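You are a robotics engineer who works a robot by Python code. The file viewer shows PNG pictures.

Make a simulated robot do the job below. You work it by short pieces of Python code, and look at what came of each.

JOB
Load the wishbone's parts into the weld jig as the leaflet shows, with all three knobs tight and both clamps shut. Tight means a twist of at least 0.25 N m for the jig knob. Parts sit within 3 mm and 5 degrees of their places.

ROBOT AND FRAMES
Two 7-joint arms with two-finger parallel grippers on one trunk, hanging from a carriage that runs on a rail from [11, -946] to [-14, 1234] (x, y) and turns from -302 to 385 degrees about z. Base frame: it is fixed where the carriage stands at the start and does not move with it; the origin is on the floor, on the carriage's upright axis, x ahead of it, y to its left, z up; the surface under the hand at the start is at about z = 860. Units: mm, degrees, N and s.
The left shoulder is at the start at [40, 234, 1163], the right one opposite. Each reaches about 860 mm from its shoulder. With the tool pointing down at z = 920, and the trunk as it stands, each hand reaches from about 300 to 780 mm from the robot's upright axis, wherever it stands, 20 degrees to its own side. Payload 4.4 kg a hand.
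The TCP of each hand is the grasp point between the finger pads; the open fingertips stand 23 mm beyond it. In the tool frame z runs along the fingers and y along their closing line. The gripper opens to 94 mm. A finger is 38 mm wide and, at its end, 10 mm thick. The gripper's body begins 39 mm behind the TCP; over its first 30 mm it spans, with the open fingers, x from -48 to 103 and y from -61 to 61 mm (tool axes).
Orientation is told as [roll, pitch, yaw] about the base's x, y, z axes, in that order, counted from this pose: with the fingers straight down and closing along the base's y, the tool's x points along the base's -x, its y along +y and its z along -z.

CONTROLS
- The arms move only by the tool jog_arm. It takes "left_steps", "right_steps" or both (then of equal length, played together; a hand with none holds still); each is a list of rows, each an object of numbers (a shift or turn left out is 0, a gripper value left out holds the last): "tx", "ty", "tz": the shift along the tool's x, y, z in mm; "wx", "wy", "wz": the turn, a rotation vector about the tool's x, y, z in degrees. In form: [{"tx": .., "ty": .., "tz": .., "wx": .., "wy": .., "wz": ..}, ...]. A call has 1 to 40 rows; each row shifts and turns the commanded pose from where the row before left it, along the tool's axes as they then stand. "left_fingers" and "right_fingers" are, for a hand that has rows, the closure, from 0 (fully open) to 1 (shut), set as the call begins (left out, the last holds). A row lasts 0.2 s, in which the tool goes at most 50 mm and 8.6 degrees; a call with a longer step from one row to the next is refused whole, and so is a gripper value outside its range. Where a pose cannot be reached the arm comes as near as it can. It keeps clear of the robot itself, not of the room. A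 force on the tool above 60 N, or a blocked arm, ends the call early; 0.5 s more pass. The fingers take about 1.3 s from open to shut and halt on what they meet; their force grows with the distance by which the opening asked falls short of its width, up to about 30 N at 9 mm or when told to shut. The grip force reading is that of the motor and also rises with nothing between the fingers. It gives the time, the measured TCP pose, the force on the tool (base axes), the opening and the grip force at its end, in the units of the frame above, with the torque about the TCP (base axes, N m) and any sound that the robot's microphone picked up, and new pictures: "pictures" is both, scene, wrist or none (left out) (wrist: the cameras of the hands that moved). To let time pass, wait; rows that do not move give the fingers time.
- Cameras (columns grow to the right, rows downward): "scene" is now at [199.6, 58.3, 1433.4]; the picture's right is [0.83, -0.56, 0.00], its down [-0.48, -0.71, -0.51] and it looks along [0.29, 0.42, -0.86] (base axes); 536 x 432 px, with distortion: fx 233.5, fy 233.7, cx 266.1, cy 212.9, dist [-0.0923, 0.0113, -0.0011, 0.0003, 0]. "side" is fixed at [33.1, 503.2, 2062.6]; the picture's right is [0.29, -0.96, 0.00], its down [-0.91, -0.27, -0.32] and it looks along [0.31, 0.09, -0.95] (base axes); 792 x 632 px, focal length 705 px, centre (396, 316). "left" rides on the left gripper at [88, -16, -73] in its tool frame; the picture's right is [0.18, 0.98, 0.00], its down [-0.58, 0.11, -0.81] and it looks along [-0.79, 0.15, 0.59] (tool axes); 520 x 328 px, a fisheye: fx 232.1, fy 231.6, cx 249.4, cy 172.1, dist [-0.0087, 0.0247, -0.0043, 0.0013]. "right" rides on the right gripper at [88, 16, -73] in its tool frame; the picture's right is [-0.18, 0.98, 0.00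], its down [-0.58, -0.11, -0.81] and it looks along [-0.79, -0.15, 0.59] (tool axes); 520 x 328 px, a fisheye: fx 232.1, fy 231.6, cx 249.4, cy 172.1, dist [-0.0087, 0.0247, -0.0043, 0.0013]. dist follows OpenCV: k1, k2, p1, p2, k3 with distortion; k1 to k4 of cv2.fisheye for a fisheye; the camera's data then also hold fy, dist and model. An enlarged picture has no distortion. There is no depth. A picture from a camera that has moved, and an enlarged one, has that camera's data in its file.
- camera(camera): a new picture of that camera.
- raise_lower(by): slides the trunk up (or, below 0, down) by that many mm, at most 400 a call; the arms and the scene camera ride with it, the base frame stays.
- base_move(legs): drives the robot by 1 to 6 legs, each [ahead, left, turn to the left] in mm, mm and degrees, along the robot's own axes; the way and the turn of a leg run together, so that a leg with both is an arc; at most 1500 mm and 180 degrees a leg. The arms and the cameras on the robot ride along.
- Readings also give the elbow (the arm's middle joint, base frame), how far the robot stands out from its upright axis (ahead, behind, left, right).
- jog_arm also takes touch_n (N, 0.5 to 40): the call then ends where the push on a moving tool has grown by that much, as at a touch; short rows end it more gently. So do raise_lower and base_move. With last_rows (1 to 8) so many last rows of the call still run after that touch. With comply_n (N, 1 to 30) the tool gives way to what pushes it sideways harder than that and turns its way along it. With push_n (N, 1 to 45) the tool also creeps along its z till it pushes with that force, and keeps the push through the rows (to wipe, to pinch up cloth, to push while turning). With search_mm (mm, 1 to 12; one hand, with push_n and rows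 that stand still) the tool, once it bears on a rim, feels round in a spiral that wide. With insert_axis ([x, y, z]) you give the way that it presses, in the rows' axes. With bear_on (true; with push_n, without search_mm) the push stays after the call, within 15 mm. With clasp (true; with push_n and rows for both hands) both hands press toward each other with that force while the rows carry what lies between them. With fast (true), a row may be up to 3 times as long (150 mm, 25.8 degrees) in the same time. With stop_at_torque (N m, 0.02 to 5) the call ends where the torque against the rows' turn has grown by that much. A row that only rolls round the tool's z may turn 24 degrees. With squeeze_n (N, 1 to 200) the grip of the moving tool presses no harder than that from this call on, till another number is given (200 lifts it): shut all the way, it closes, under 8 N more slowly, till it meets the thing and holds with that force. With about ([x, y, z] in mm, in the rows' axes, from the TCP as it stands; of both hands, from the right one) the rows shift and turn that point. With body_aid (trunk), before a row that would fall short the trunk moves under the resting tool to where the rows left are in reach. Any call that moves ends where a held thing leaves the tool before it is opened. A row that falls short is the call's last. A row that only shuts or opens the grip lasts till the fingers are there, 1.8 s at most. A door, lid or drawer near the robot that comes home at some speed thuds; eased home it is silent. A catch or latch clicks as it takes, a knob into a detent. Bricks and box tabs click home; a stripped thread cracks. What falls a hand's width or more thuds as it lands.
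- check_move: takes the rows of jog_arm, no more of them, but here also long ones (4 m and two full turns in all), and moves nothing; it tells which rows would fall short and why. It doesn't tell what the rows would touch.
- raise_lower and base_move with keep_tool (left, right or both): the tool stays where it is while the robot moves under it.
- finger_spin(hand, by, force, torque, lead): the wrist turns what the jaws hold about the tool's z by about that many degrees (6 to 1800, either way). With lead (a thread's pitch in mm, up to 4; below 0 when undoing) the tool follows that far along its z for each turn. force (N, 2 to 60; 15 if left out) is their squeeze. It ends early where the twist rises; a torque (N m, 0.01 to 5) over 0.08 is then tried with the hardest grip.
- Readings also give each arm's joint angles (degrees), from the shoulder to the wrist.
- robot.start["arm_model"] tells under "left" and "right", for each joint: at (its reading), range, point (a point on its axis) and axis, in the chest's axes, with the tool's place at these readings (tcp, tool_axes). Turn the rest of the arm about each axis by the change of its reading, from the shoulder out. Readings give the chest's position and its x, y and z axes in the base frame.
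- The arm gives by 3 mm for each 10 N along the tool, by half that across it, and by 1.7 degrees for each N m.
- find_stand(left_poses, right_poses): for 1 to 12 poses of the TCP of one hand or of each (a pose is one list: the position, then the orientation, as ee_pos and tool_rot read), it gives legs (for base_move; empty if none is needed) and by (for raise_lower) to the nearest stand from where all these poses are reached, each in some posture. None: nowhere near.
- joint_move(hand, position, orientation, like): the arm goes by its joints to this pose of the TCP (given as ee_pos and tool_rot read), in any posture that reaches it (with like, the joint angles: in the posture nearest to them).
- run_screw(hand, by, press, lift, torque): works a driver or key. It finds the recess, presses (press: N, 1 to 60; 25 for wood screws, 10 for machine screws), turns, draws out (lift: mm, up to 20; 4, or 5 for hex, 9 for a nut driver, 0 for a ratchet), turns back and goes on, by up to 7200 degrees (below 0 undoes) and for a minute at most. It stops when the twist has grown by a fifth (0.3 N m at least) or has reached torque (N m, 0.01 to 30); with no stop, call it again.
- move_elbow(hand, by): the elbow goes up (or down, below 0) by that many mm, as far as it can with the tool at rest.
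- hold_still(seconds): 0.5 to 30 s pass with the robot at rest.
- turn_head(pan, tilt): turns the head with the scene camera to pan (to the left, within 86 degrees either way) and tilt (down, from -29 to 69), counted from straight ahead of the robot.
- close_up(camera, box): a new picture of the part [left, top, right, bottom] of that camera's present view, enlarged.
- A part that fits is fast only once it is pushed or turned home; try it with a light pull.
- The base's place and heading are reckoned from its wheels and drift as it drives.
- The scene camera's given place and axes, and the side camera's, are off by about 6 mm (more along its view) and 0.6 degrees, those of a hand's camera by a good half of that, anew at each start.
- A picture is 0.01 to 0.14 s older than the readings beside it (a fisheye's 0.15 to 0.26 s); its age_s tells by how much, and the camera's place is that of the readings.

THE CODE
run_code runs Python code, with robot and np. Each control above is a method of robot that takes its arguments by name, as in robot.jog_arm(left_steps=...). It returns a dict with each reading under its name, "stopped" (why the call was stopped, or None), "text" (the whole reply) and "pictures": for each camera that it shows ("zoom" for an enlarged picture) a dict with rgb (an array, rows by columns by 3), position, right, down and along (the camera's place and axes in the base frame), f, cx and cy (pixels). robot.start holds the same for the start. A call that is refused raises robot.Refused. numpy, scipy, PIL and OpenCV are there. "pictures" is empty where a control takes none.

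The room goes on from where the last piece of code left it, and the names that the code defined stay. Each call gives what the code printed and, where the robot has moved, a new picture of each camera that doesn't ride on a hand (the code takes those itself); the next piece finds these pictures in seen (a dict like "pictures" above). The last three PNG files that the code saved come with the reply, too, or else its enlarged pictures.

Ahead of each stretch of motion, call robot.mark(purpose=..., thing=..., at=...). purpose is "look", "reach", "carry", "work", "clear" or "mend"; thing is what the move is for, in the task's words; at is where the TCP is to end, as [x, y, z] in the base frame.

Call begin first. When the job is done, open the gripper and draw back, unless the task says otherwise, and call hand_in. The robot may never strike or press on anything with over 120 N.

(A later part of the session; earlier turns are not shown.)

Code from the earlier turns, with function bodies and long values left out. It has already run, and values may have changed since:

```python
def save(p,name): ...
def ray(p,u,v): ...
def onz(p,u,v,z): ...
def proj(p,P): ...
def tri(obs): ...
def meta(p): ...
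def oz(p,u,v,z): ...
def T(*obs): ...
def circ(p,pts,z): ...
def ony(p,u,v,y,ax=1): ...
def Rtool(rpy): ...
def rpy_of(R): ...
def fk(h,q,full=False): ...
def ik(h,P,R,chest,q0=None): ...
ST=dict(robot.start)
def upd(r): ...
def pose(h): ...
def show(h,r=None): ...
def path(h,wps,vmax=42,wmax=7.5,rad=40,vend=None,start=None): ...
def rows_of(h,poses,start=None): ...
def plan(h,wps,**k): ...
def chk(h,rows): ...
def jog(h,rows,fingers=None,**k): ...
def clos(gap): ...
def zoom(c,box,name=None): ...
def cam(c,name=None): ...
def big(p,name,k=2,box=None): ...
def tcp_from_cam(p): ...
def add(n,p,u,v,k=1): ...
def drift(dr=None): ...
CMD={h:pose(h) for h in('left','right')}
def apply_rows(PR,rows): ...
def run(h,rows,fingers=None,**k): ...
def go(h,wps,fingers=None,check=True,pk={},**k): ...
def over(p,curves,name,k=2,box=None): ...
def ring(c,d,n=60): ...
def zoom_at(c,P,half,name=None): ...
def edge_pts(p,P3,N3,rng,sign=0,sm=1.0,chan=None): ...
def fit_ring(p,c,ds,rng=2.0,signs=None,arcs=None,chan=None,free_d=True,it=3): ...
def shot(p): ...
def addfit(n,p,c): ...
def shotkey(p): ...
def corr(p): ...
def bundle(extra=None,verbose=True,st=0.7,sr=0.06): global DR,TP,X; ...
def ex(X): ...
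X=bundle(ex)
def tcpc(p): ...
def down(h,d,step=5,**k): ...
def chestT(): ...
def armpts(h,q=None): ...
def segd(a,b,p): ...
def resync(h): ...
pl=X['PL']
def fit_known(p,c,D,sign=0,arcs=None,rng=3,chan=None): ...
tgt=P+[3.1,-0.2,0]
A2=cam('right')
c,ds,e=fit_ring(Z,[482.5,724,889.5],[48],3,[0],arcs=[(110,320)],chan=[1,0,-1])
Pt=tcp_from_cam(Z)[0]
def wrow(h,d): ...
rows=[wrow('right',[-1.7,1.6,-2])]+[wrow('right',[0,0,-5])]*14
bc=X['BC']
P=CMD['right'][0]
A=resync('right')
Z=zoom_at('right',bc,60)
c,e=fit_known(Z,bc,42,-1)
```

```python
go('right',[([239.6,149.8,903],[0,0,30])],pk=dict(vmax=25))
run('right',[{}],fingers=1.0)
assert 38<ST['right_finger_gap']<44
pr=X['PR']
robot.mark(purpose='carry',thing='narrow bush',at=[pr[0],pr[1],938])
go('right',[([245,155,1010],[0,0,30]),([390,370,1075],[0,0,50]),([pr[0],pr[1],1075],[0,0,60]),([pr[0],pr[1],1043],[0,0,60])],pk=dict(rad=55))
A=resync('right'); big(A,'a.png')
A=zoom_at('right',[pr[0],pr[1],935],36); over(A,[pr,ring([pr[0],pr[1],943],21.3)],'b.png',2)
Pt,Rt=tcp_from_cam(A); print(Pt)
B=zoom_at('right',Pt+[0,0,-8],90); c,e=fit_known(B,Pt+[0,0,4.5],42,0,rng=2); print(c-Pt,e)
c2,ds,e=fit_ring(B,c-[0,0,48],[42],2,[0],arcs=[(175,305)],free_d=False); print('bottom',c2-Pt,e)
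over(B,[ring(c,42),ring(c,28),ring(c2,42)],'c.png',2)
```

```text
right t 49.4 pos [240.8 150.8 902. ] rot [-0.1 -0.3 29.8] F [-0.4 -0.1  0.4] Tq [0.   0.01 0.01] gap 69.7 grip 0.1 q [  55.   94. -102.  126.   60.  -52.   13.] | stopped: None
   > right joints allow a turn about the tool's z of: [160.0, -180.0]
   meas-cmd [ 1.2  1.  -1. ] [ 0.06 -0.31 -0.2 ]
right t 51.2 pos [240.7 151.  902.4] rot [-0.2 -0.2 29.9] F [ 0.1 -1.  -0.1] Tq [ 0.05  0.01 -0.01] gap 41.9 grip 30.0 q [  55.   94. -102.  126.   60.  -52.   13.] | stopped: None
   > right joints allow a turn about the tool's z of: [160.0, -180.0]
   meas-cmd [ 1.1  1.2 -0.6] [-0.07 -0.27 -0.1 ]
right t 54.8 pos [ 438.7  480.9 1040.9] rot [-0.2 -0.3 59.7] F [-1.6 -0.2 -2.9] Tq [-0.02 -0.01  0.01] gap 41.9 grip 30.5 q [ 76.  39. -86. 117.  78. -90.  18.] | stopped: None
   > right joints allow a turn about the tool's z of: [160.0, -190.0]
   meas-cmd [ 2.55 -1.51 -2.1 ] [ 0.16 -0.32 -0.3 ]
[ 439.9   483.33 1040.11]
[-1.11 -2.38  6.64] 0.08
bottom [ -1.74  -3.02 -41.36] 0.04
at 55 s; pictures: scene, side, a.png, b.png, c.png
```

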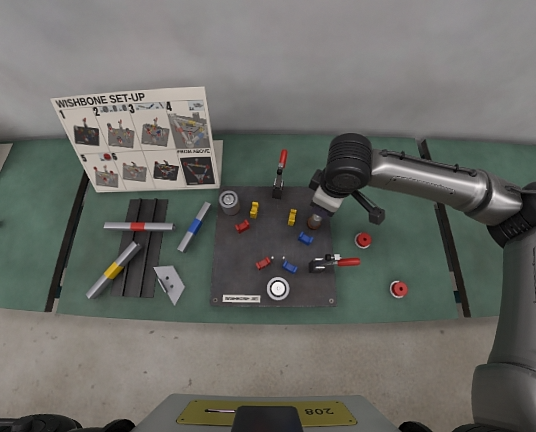

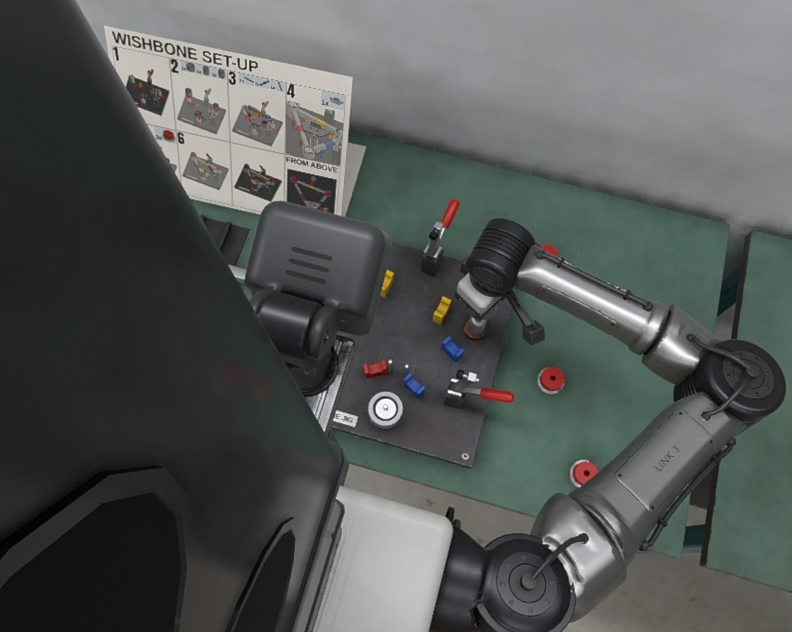

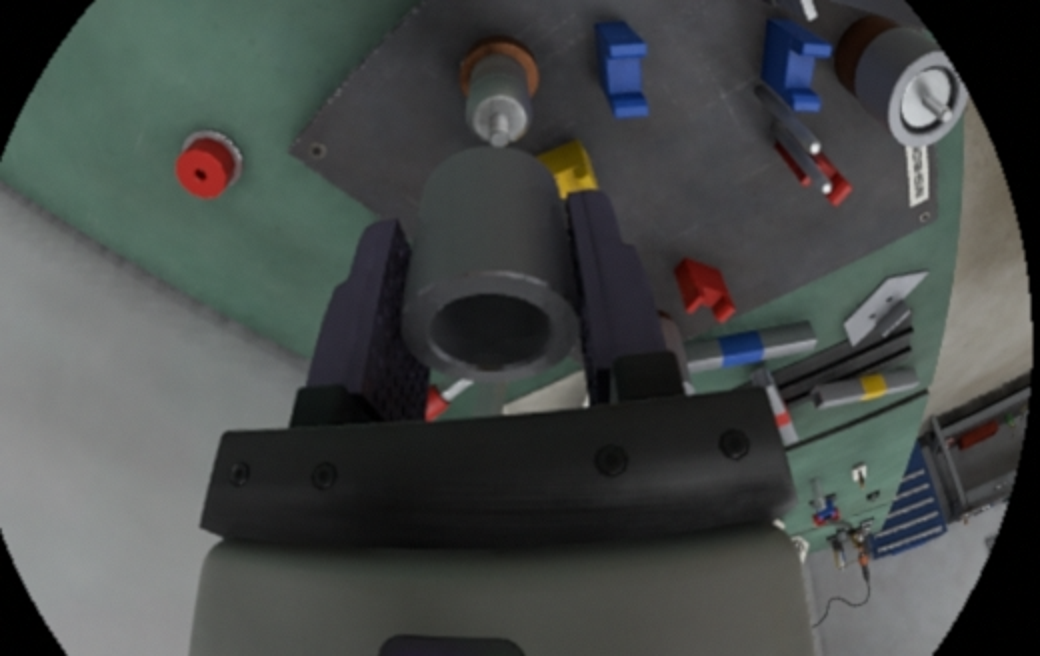

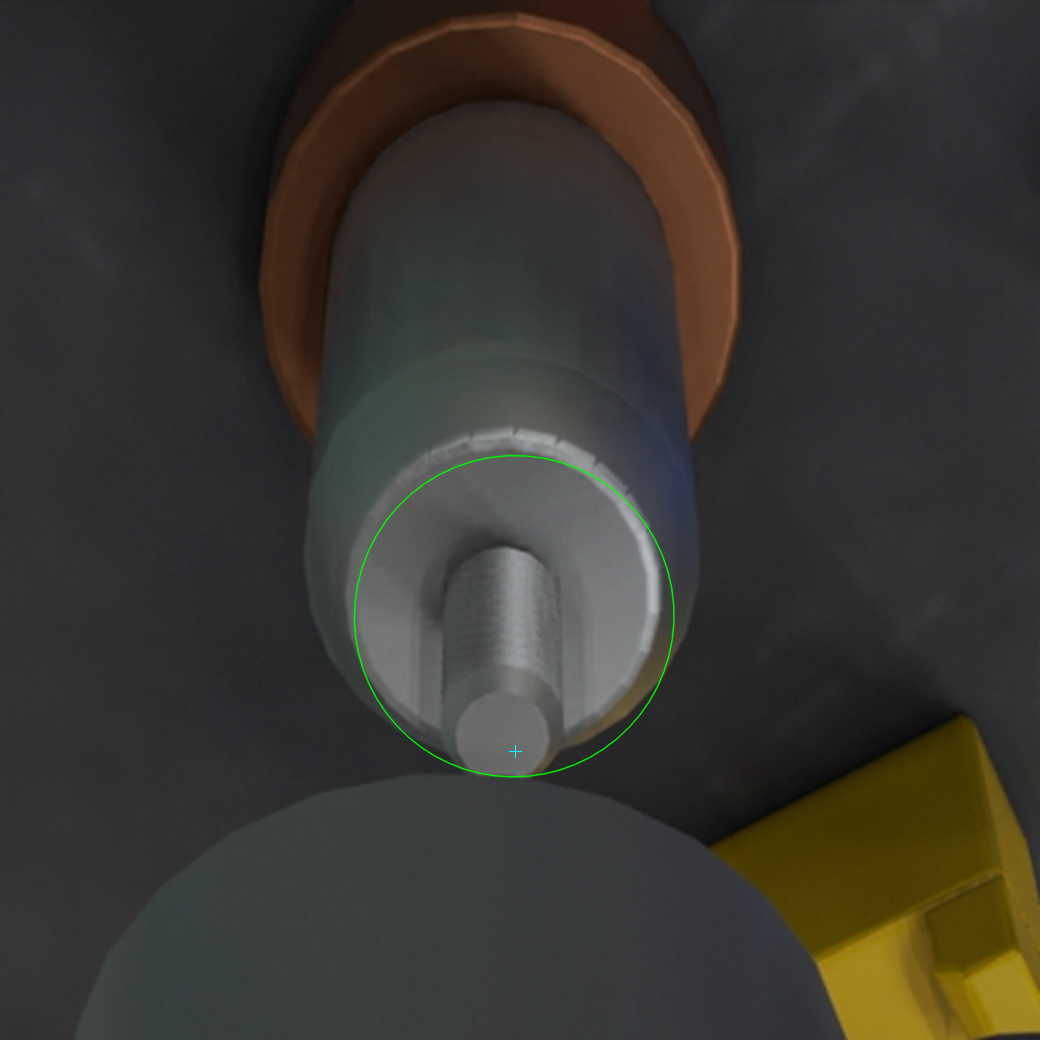

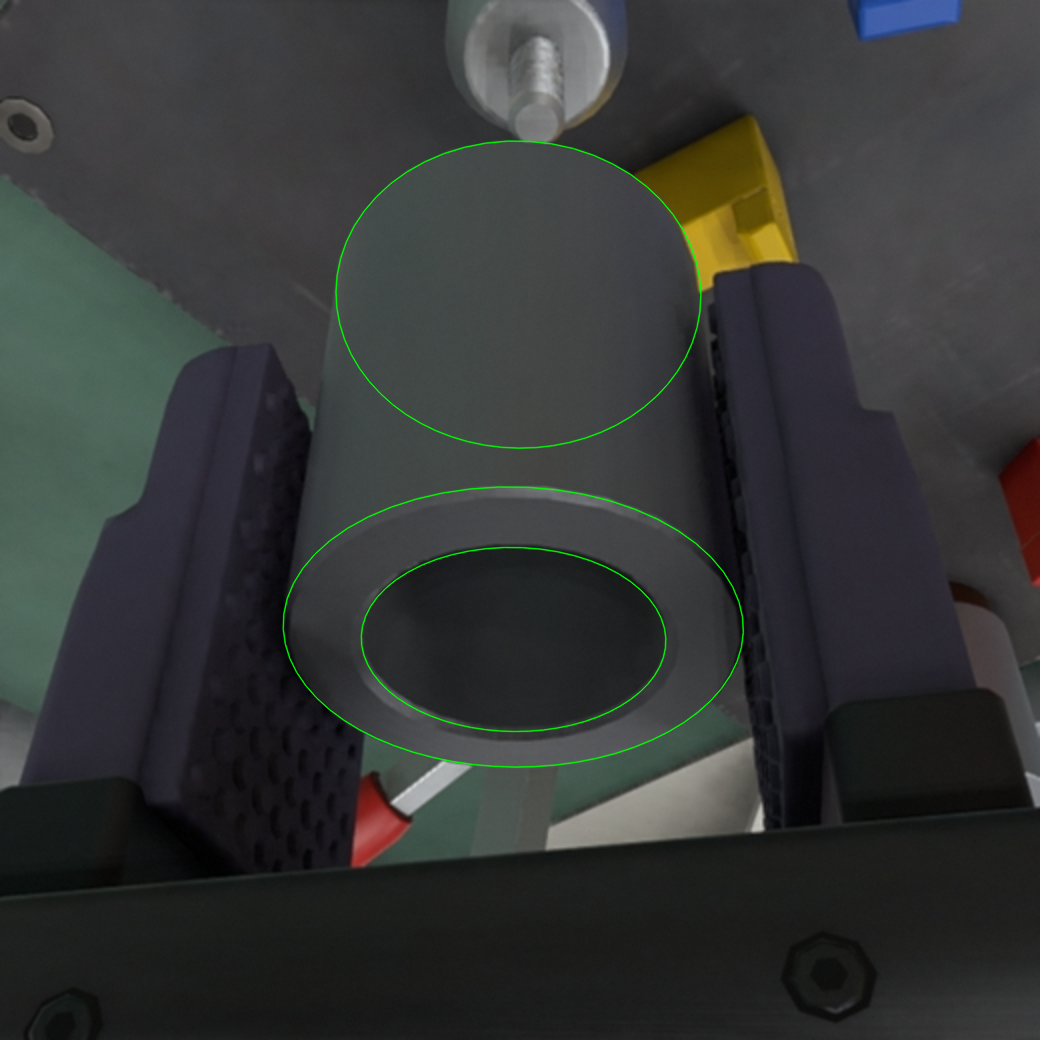

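```python
add('PR',A,503,736,2); add('SFR',B,23,125,2)
k=zoom_at('right',X['K1'],25); c1=fit_ring(k,X['K1'],[8.7],3,[1],chan=[1,0,0])[0]; over(k,[ring(c1,8.7)],'a.png',1)
pz=zoom_at('right',(X['pinL']+X['pinR'])/2,25); over(pz,[X['pinL'],X['pinR']],'b.png',1)
print(oz(A,503/2,736/2,958.8), fit_known(A,[436,481,943],21.2,-1,arcs=[(130,350)],rng=1.5), fit_ring(A,[436,481,895.5],[38],2,[0],arcs=[(140,340)],chan=[1,0,-1]))
print('bush',c,c2)
```

```text
[436.07 481.14 958.8 ] (array([436.65, 481.86, 939.76]), 0.08) (array([436.25, 481.16, 895.5 ]), array([37.2]), 0.04)
bush [ 438.79  480.95 1046.75] [438.16 480.31 998.75]
at 55 s; pictures: a.png, b.png
```

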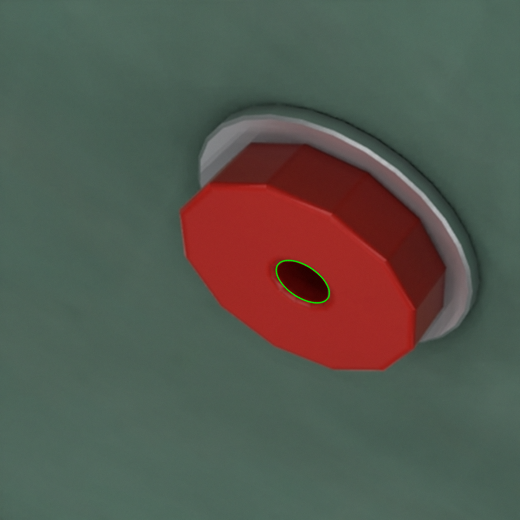

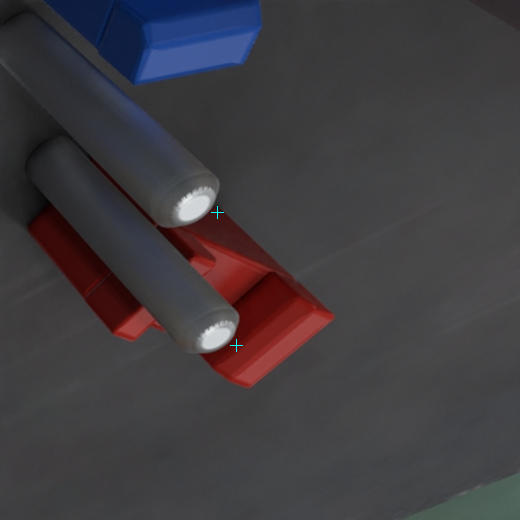

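```python
add('pinR',pz,194,205); add('pinL',pz,215,335); addfit('K1',k,c1)
P,R=CMD['right']; tgt=P+[-1.8,1.4,0]; off=(c+c2)/2-Pt; off[2]=0
go('right',[([tgt[0],tgt[1],1015],[0,0,60]),([tgt[0],tgt[1],989],[0,0,60])],pk=dict(vmax=25))
Z=zoom_at('right',[pr[0],pr[1],900],45); Pt=tcp_from_cam(Z)[0]
cs,e=fit_known(Z,[436.5,482,895.5],38,0,arcs=[(140,340)],chan=[1,0,-1]); print(cs,e,'bush',Pt+off)
over(Z,[ring(cs,38),ring(Pt+off+[0,0,-41.5],42)],'a.png',1)
d=cs[:2]-(Pt+off)[:2]; print(d)
assert np.linalg.norm(d)<3.5
run('right',[wrow('right',[d[0],d[1],-2])]+[wrow('right',[0,0,-5])]*11,touch_n=7)
A=resync('right'); big(A,'b.png'); print(tcp_from_cam(A)[0])
```

```text
right t 56.2 pos [436.5 482.1 990. ] rot [-0.4  0.3 60.2] F [ 0.2 -0.2 -3.1] Tq [0.01 0.03 0.04] gap 41.9 grip 29.6 q [ 71.  38. -89. 114.  72. -87.  17.] | stopped: None
   > right joints allow a turn about the tool's z of: [160.0, -190.0]
   meas-cmd [-1.2  -1.82  1.  ] [-0.46 -0.2   0.2 ]
[436.66 481.13 895.05] 0.04 bush [434.71 479.35 991.77]
[1.96 1.78]
right t 59.3 pos [438.3 484.  937.4] rot [-0.3  0.1 60.2] F [-1.9  0.3 -1.5] Tq [ 0.05  0.05 -0.01] gap 41.9 grip 30.4 q [ 67.  37. -91. 110.  67. -82.  15.] | stopped: stopped in row 12 (right hand): the force on the tool changed by as much as was asked; the commanded pose now lies on the row's line, as far along as the tool got
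   > right joints allow a turn about the tool's z of: [180.0, -190.0]
   > stopped in row 12 (right hand): the force on the tool changed by as much as was asked; the commanded pose now lies on the row's line, as far along as the tool got
[437.05 484.61 937.67]
at 59 s; pictures: scene, side, a.png, b.png
```

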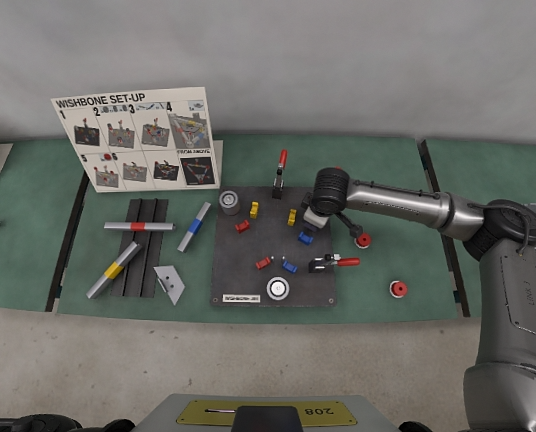

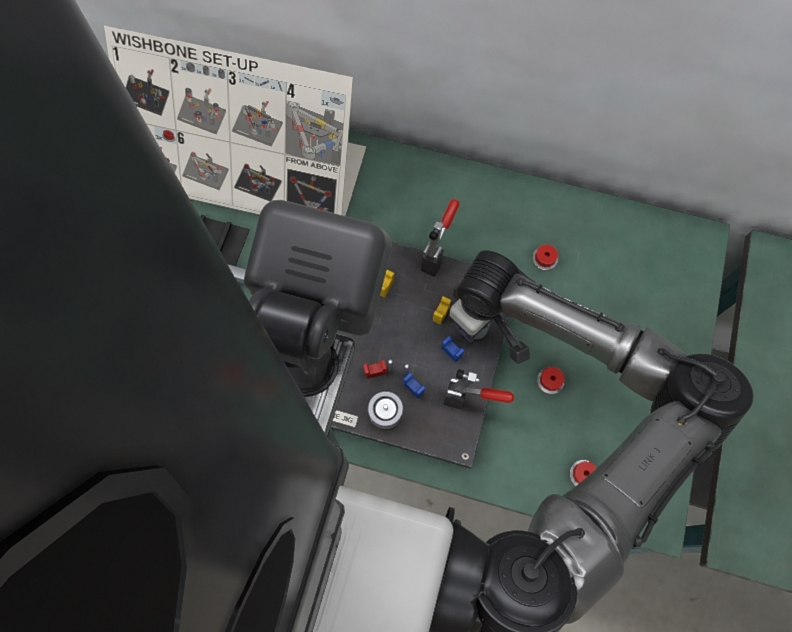

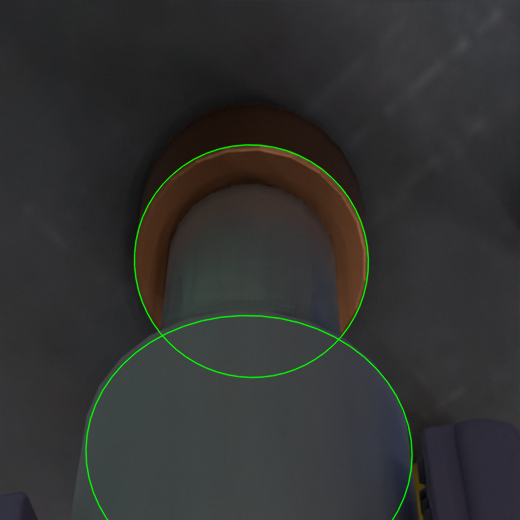

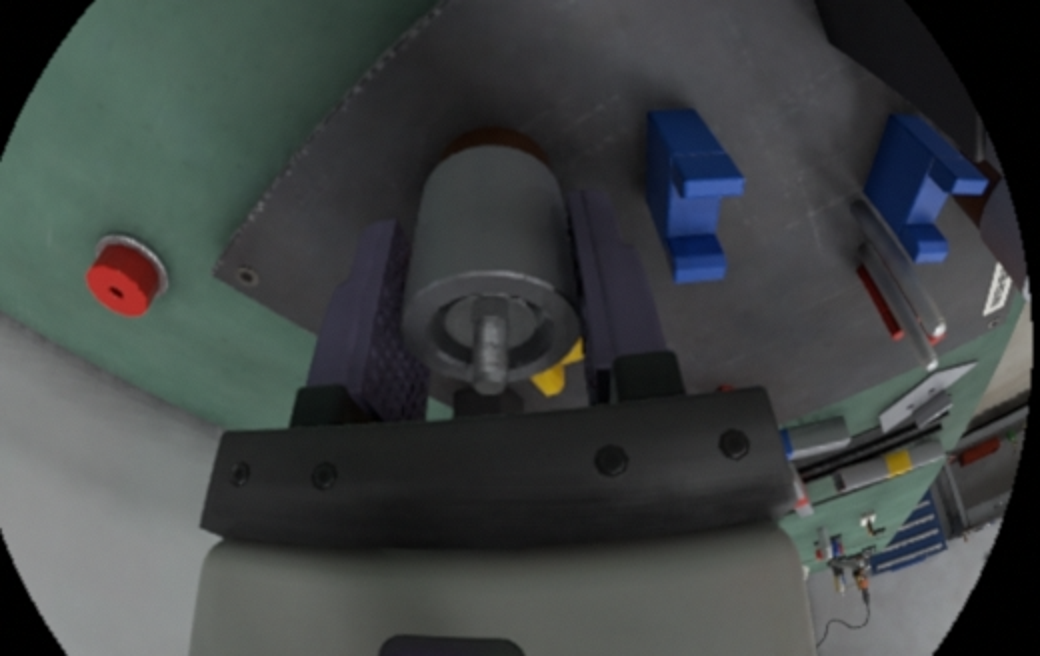

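```python
CB1=zoom_at('right',[385,510,905],52); big(CB1,'a.png')
CB2=zoom_at('right',[305,560,905],45)
robot.mark(purpose='clear',thing='narrow bush',at=[391,332,1110])
run('right',[{}],fingers=clos(60))
P=CMD['right'][0]
go('right',[([P[0],P[1],1040],[0,0,60]),([391,332,1110],[0,0,78])],pk=dict(rad=45))
RA=resync('right'); big(RA,'b.png')
S3=cam('scene'); Y=zoom('scene',[205,175,345,310]); big(Y,'c.png')
```

```text
right t 60.2 pos [440.5 484.  937.7] rot [-0.3  0.1 60.3] F [-0.4 -0.8  0.9] Tq [0.   0.01 0.  ] gap 60.0 grip 0.0 q [ 67.  37. -91. 110.  67. -82.  15.] | stopped: None
   > right joints allow a turn about the tool's z of: [180.0, -190.0]
   meas-cmd [ 3.03 -0.4   0.12] [ 0.  -0.   0.1]
right t 62.5 pos [ 392.5  330.6 1112.6] rot [ 0.3 -0.2 77.8] F [ 0.1 -0.6  0.5] Tq [ 0.01 -0.02 -0.01] gap 60.0 grip 0.0 q [ 80.  66. -80. 129.  88. -93. -14.] | stopped: None
   > right joints allow a turn about the tool's z of: [180.0, -150.0]
   meas-cmd [ 1.5 -1.4  2.6] [ 0.26  0.25 -0.2 ]
at 63 s; pictures: scene, side, a.png, b.png, c.png
```

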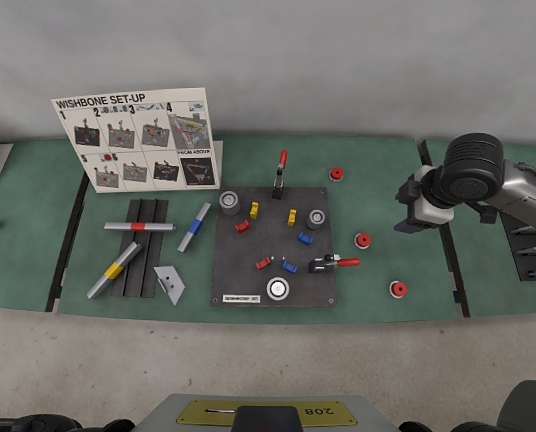

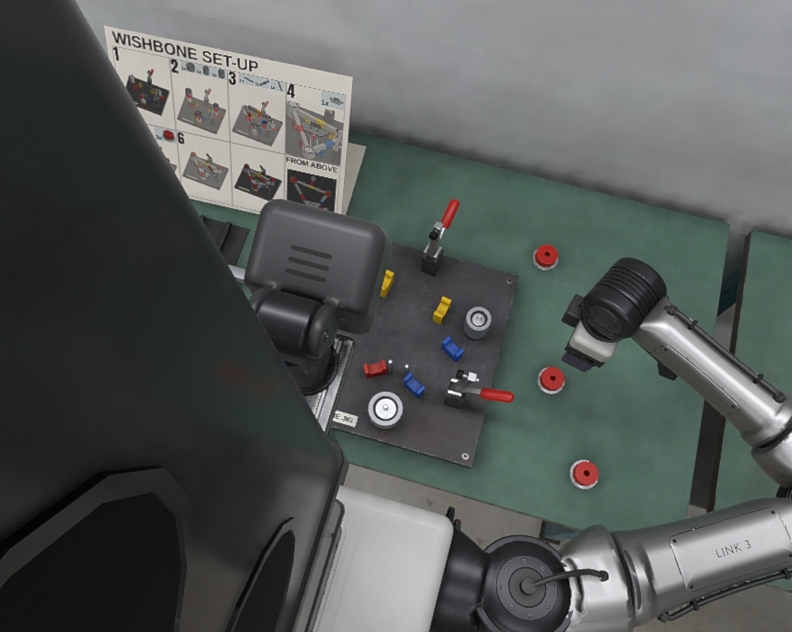

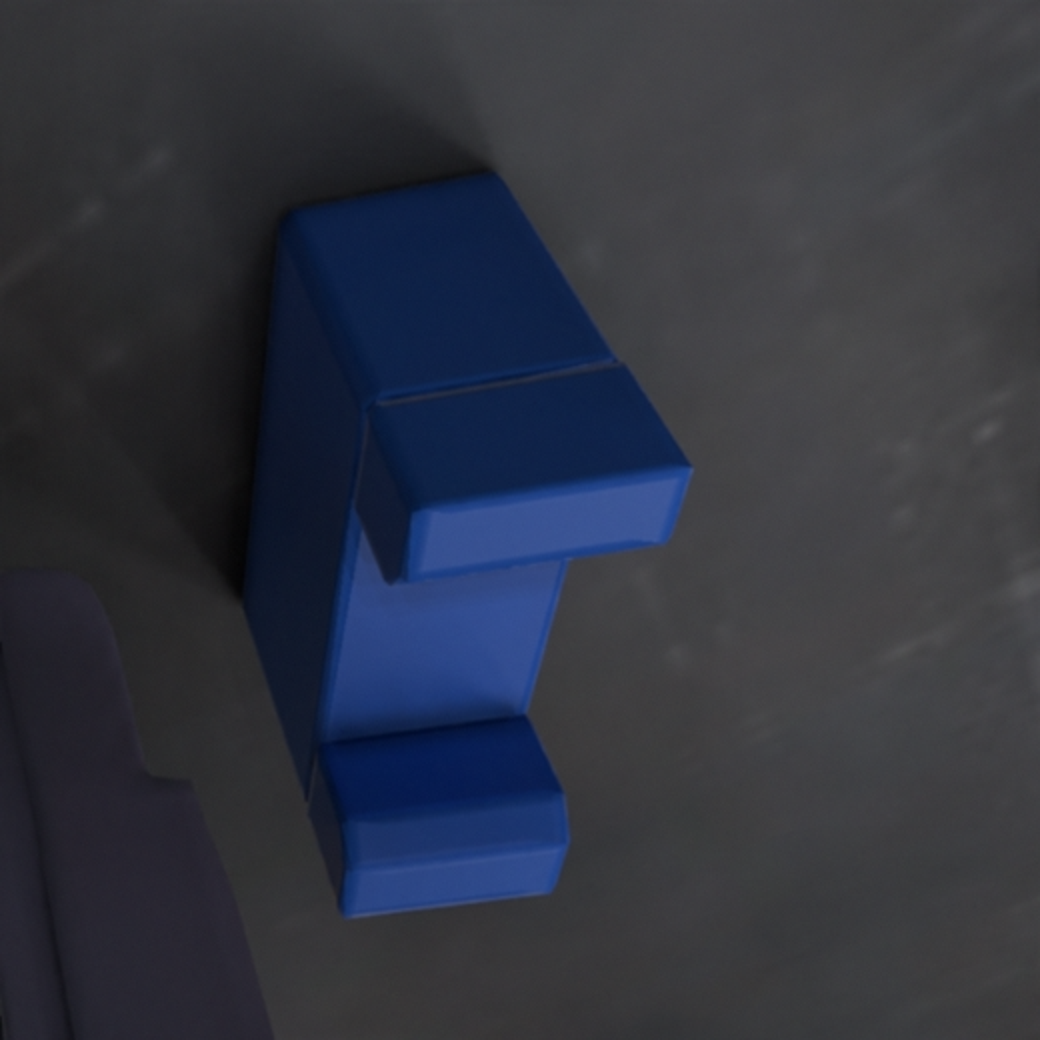

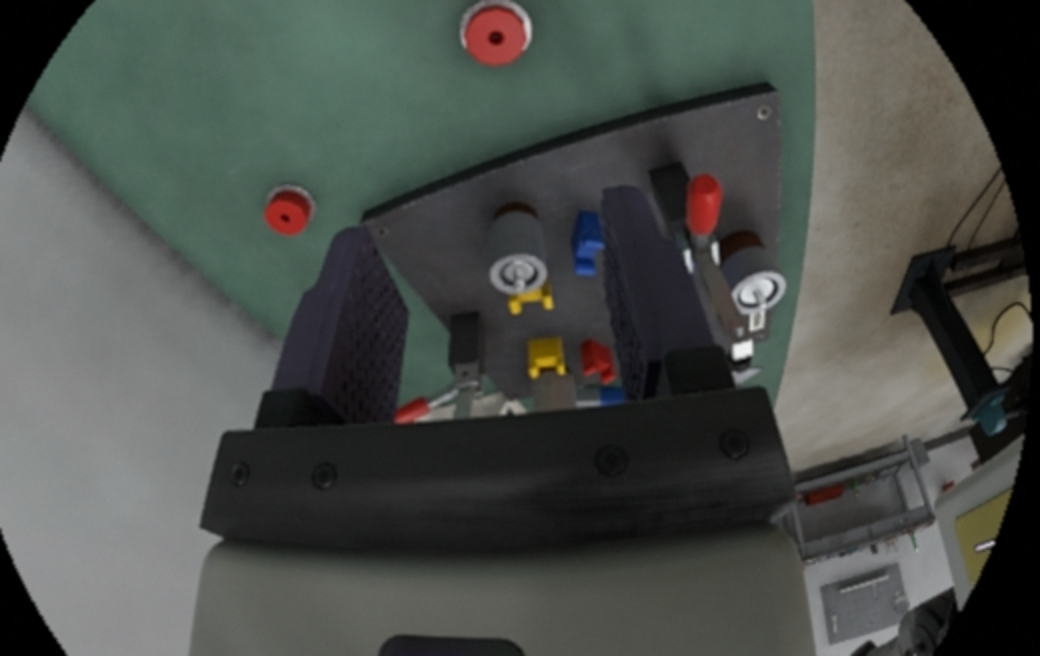

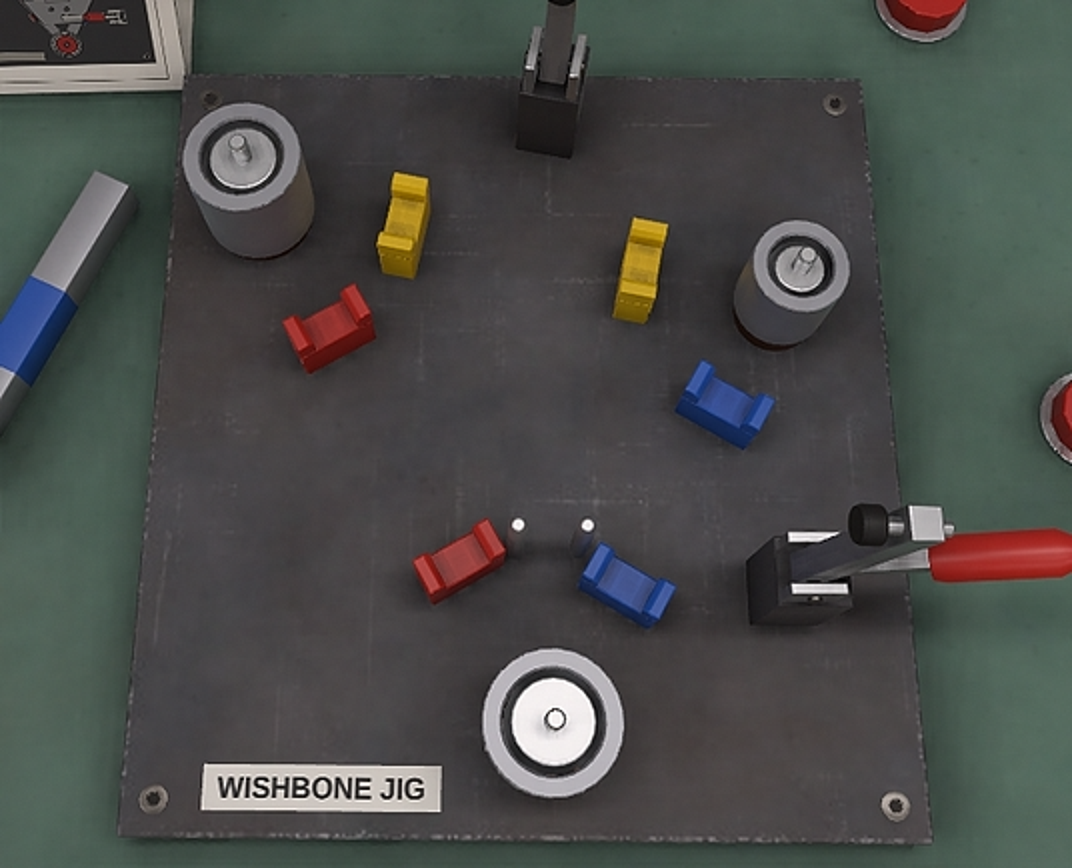

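```python
TY=zoom('scene',[78,232,168,304]); big(TY,'a.png')
TR=zoom('scene',[96,190,186,262]); big(TR,'b.png')
TB=zoom('scene',[152,190,242,262]); big(TB,'c.png')
```

```text
at 63 s; pictures: a.png, b.png, c.png
```

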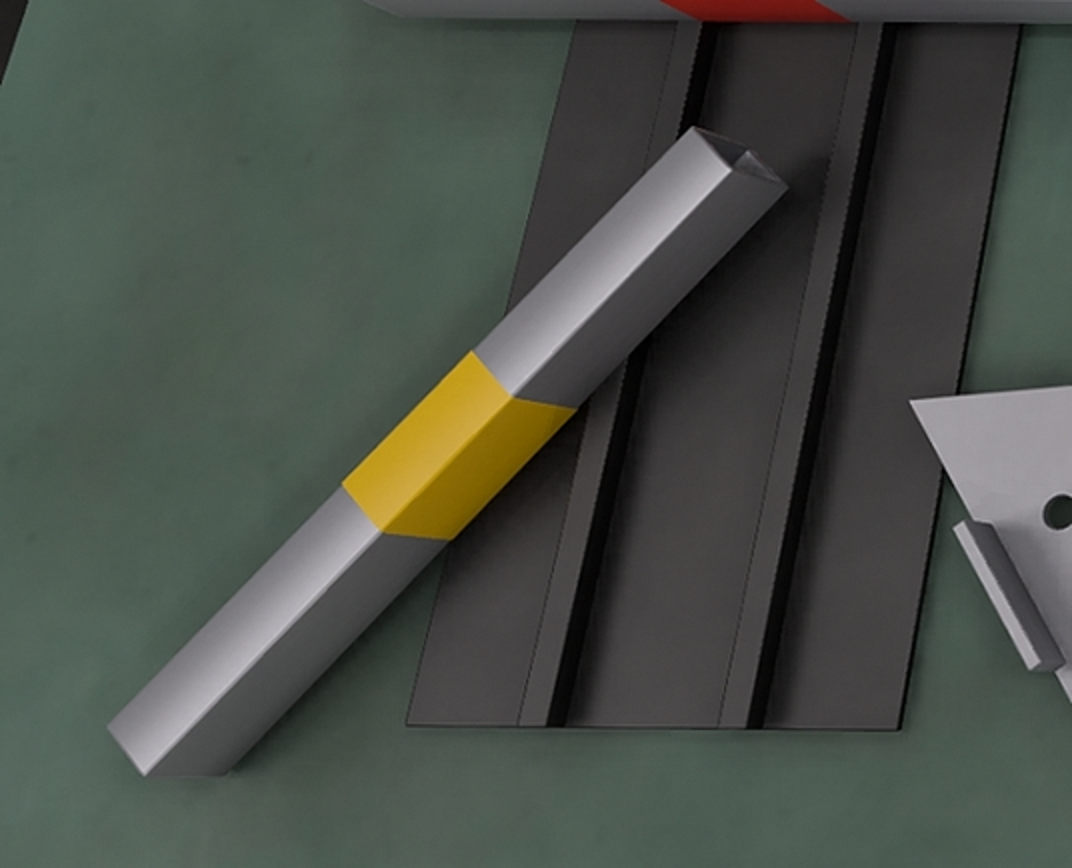

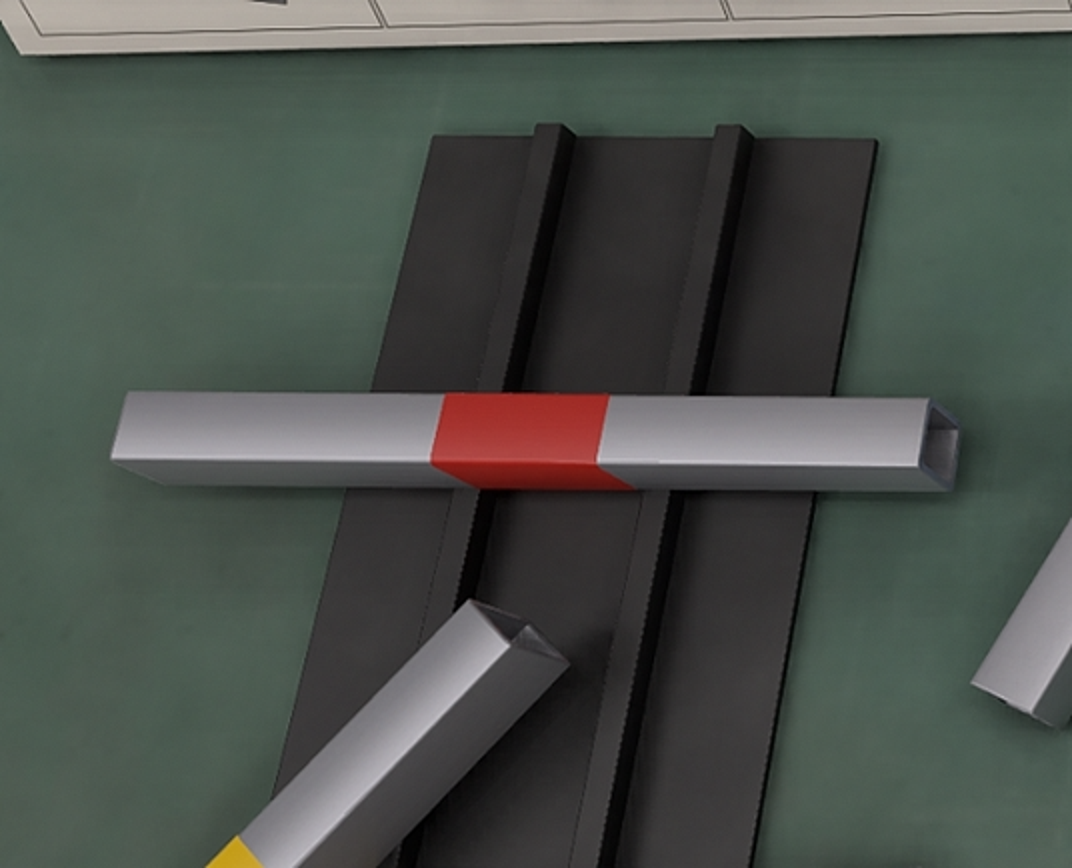

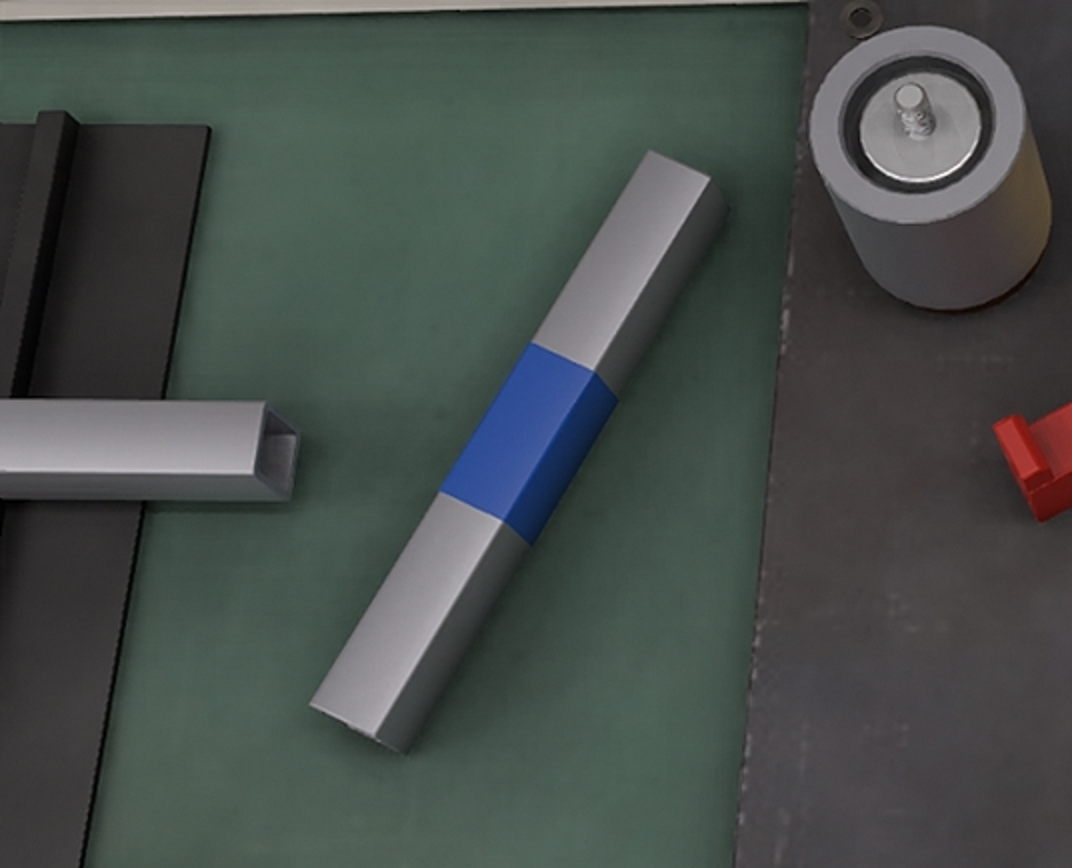

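```python
L2=cam('left'); big(L2,'a.png'); print(L2['position'],ST['left_ee_pos'],ST['left_joint angles'])
TG=zoom('scene',[130,250,220,322]); big(TG,'b.png')
TL=zoom('left',[130,0,270,110]); big(TL,'c.png')
```

```text
[ 229.6 1073.5 1413.9] [317.7, 1092.6, 1340.6] [6.8, 100.8, 23.1, 113.5, 113.3, -112.2, 29.7]
at 63 s; pictures: a.png, b.png, c.png
```

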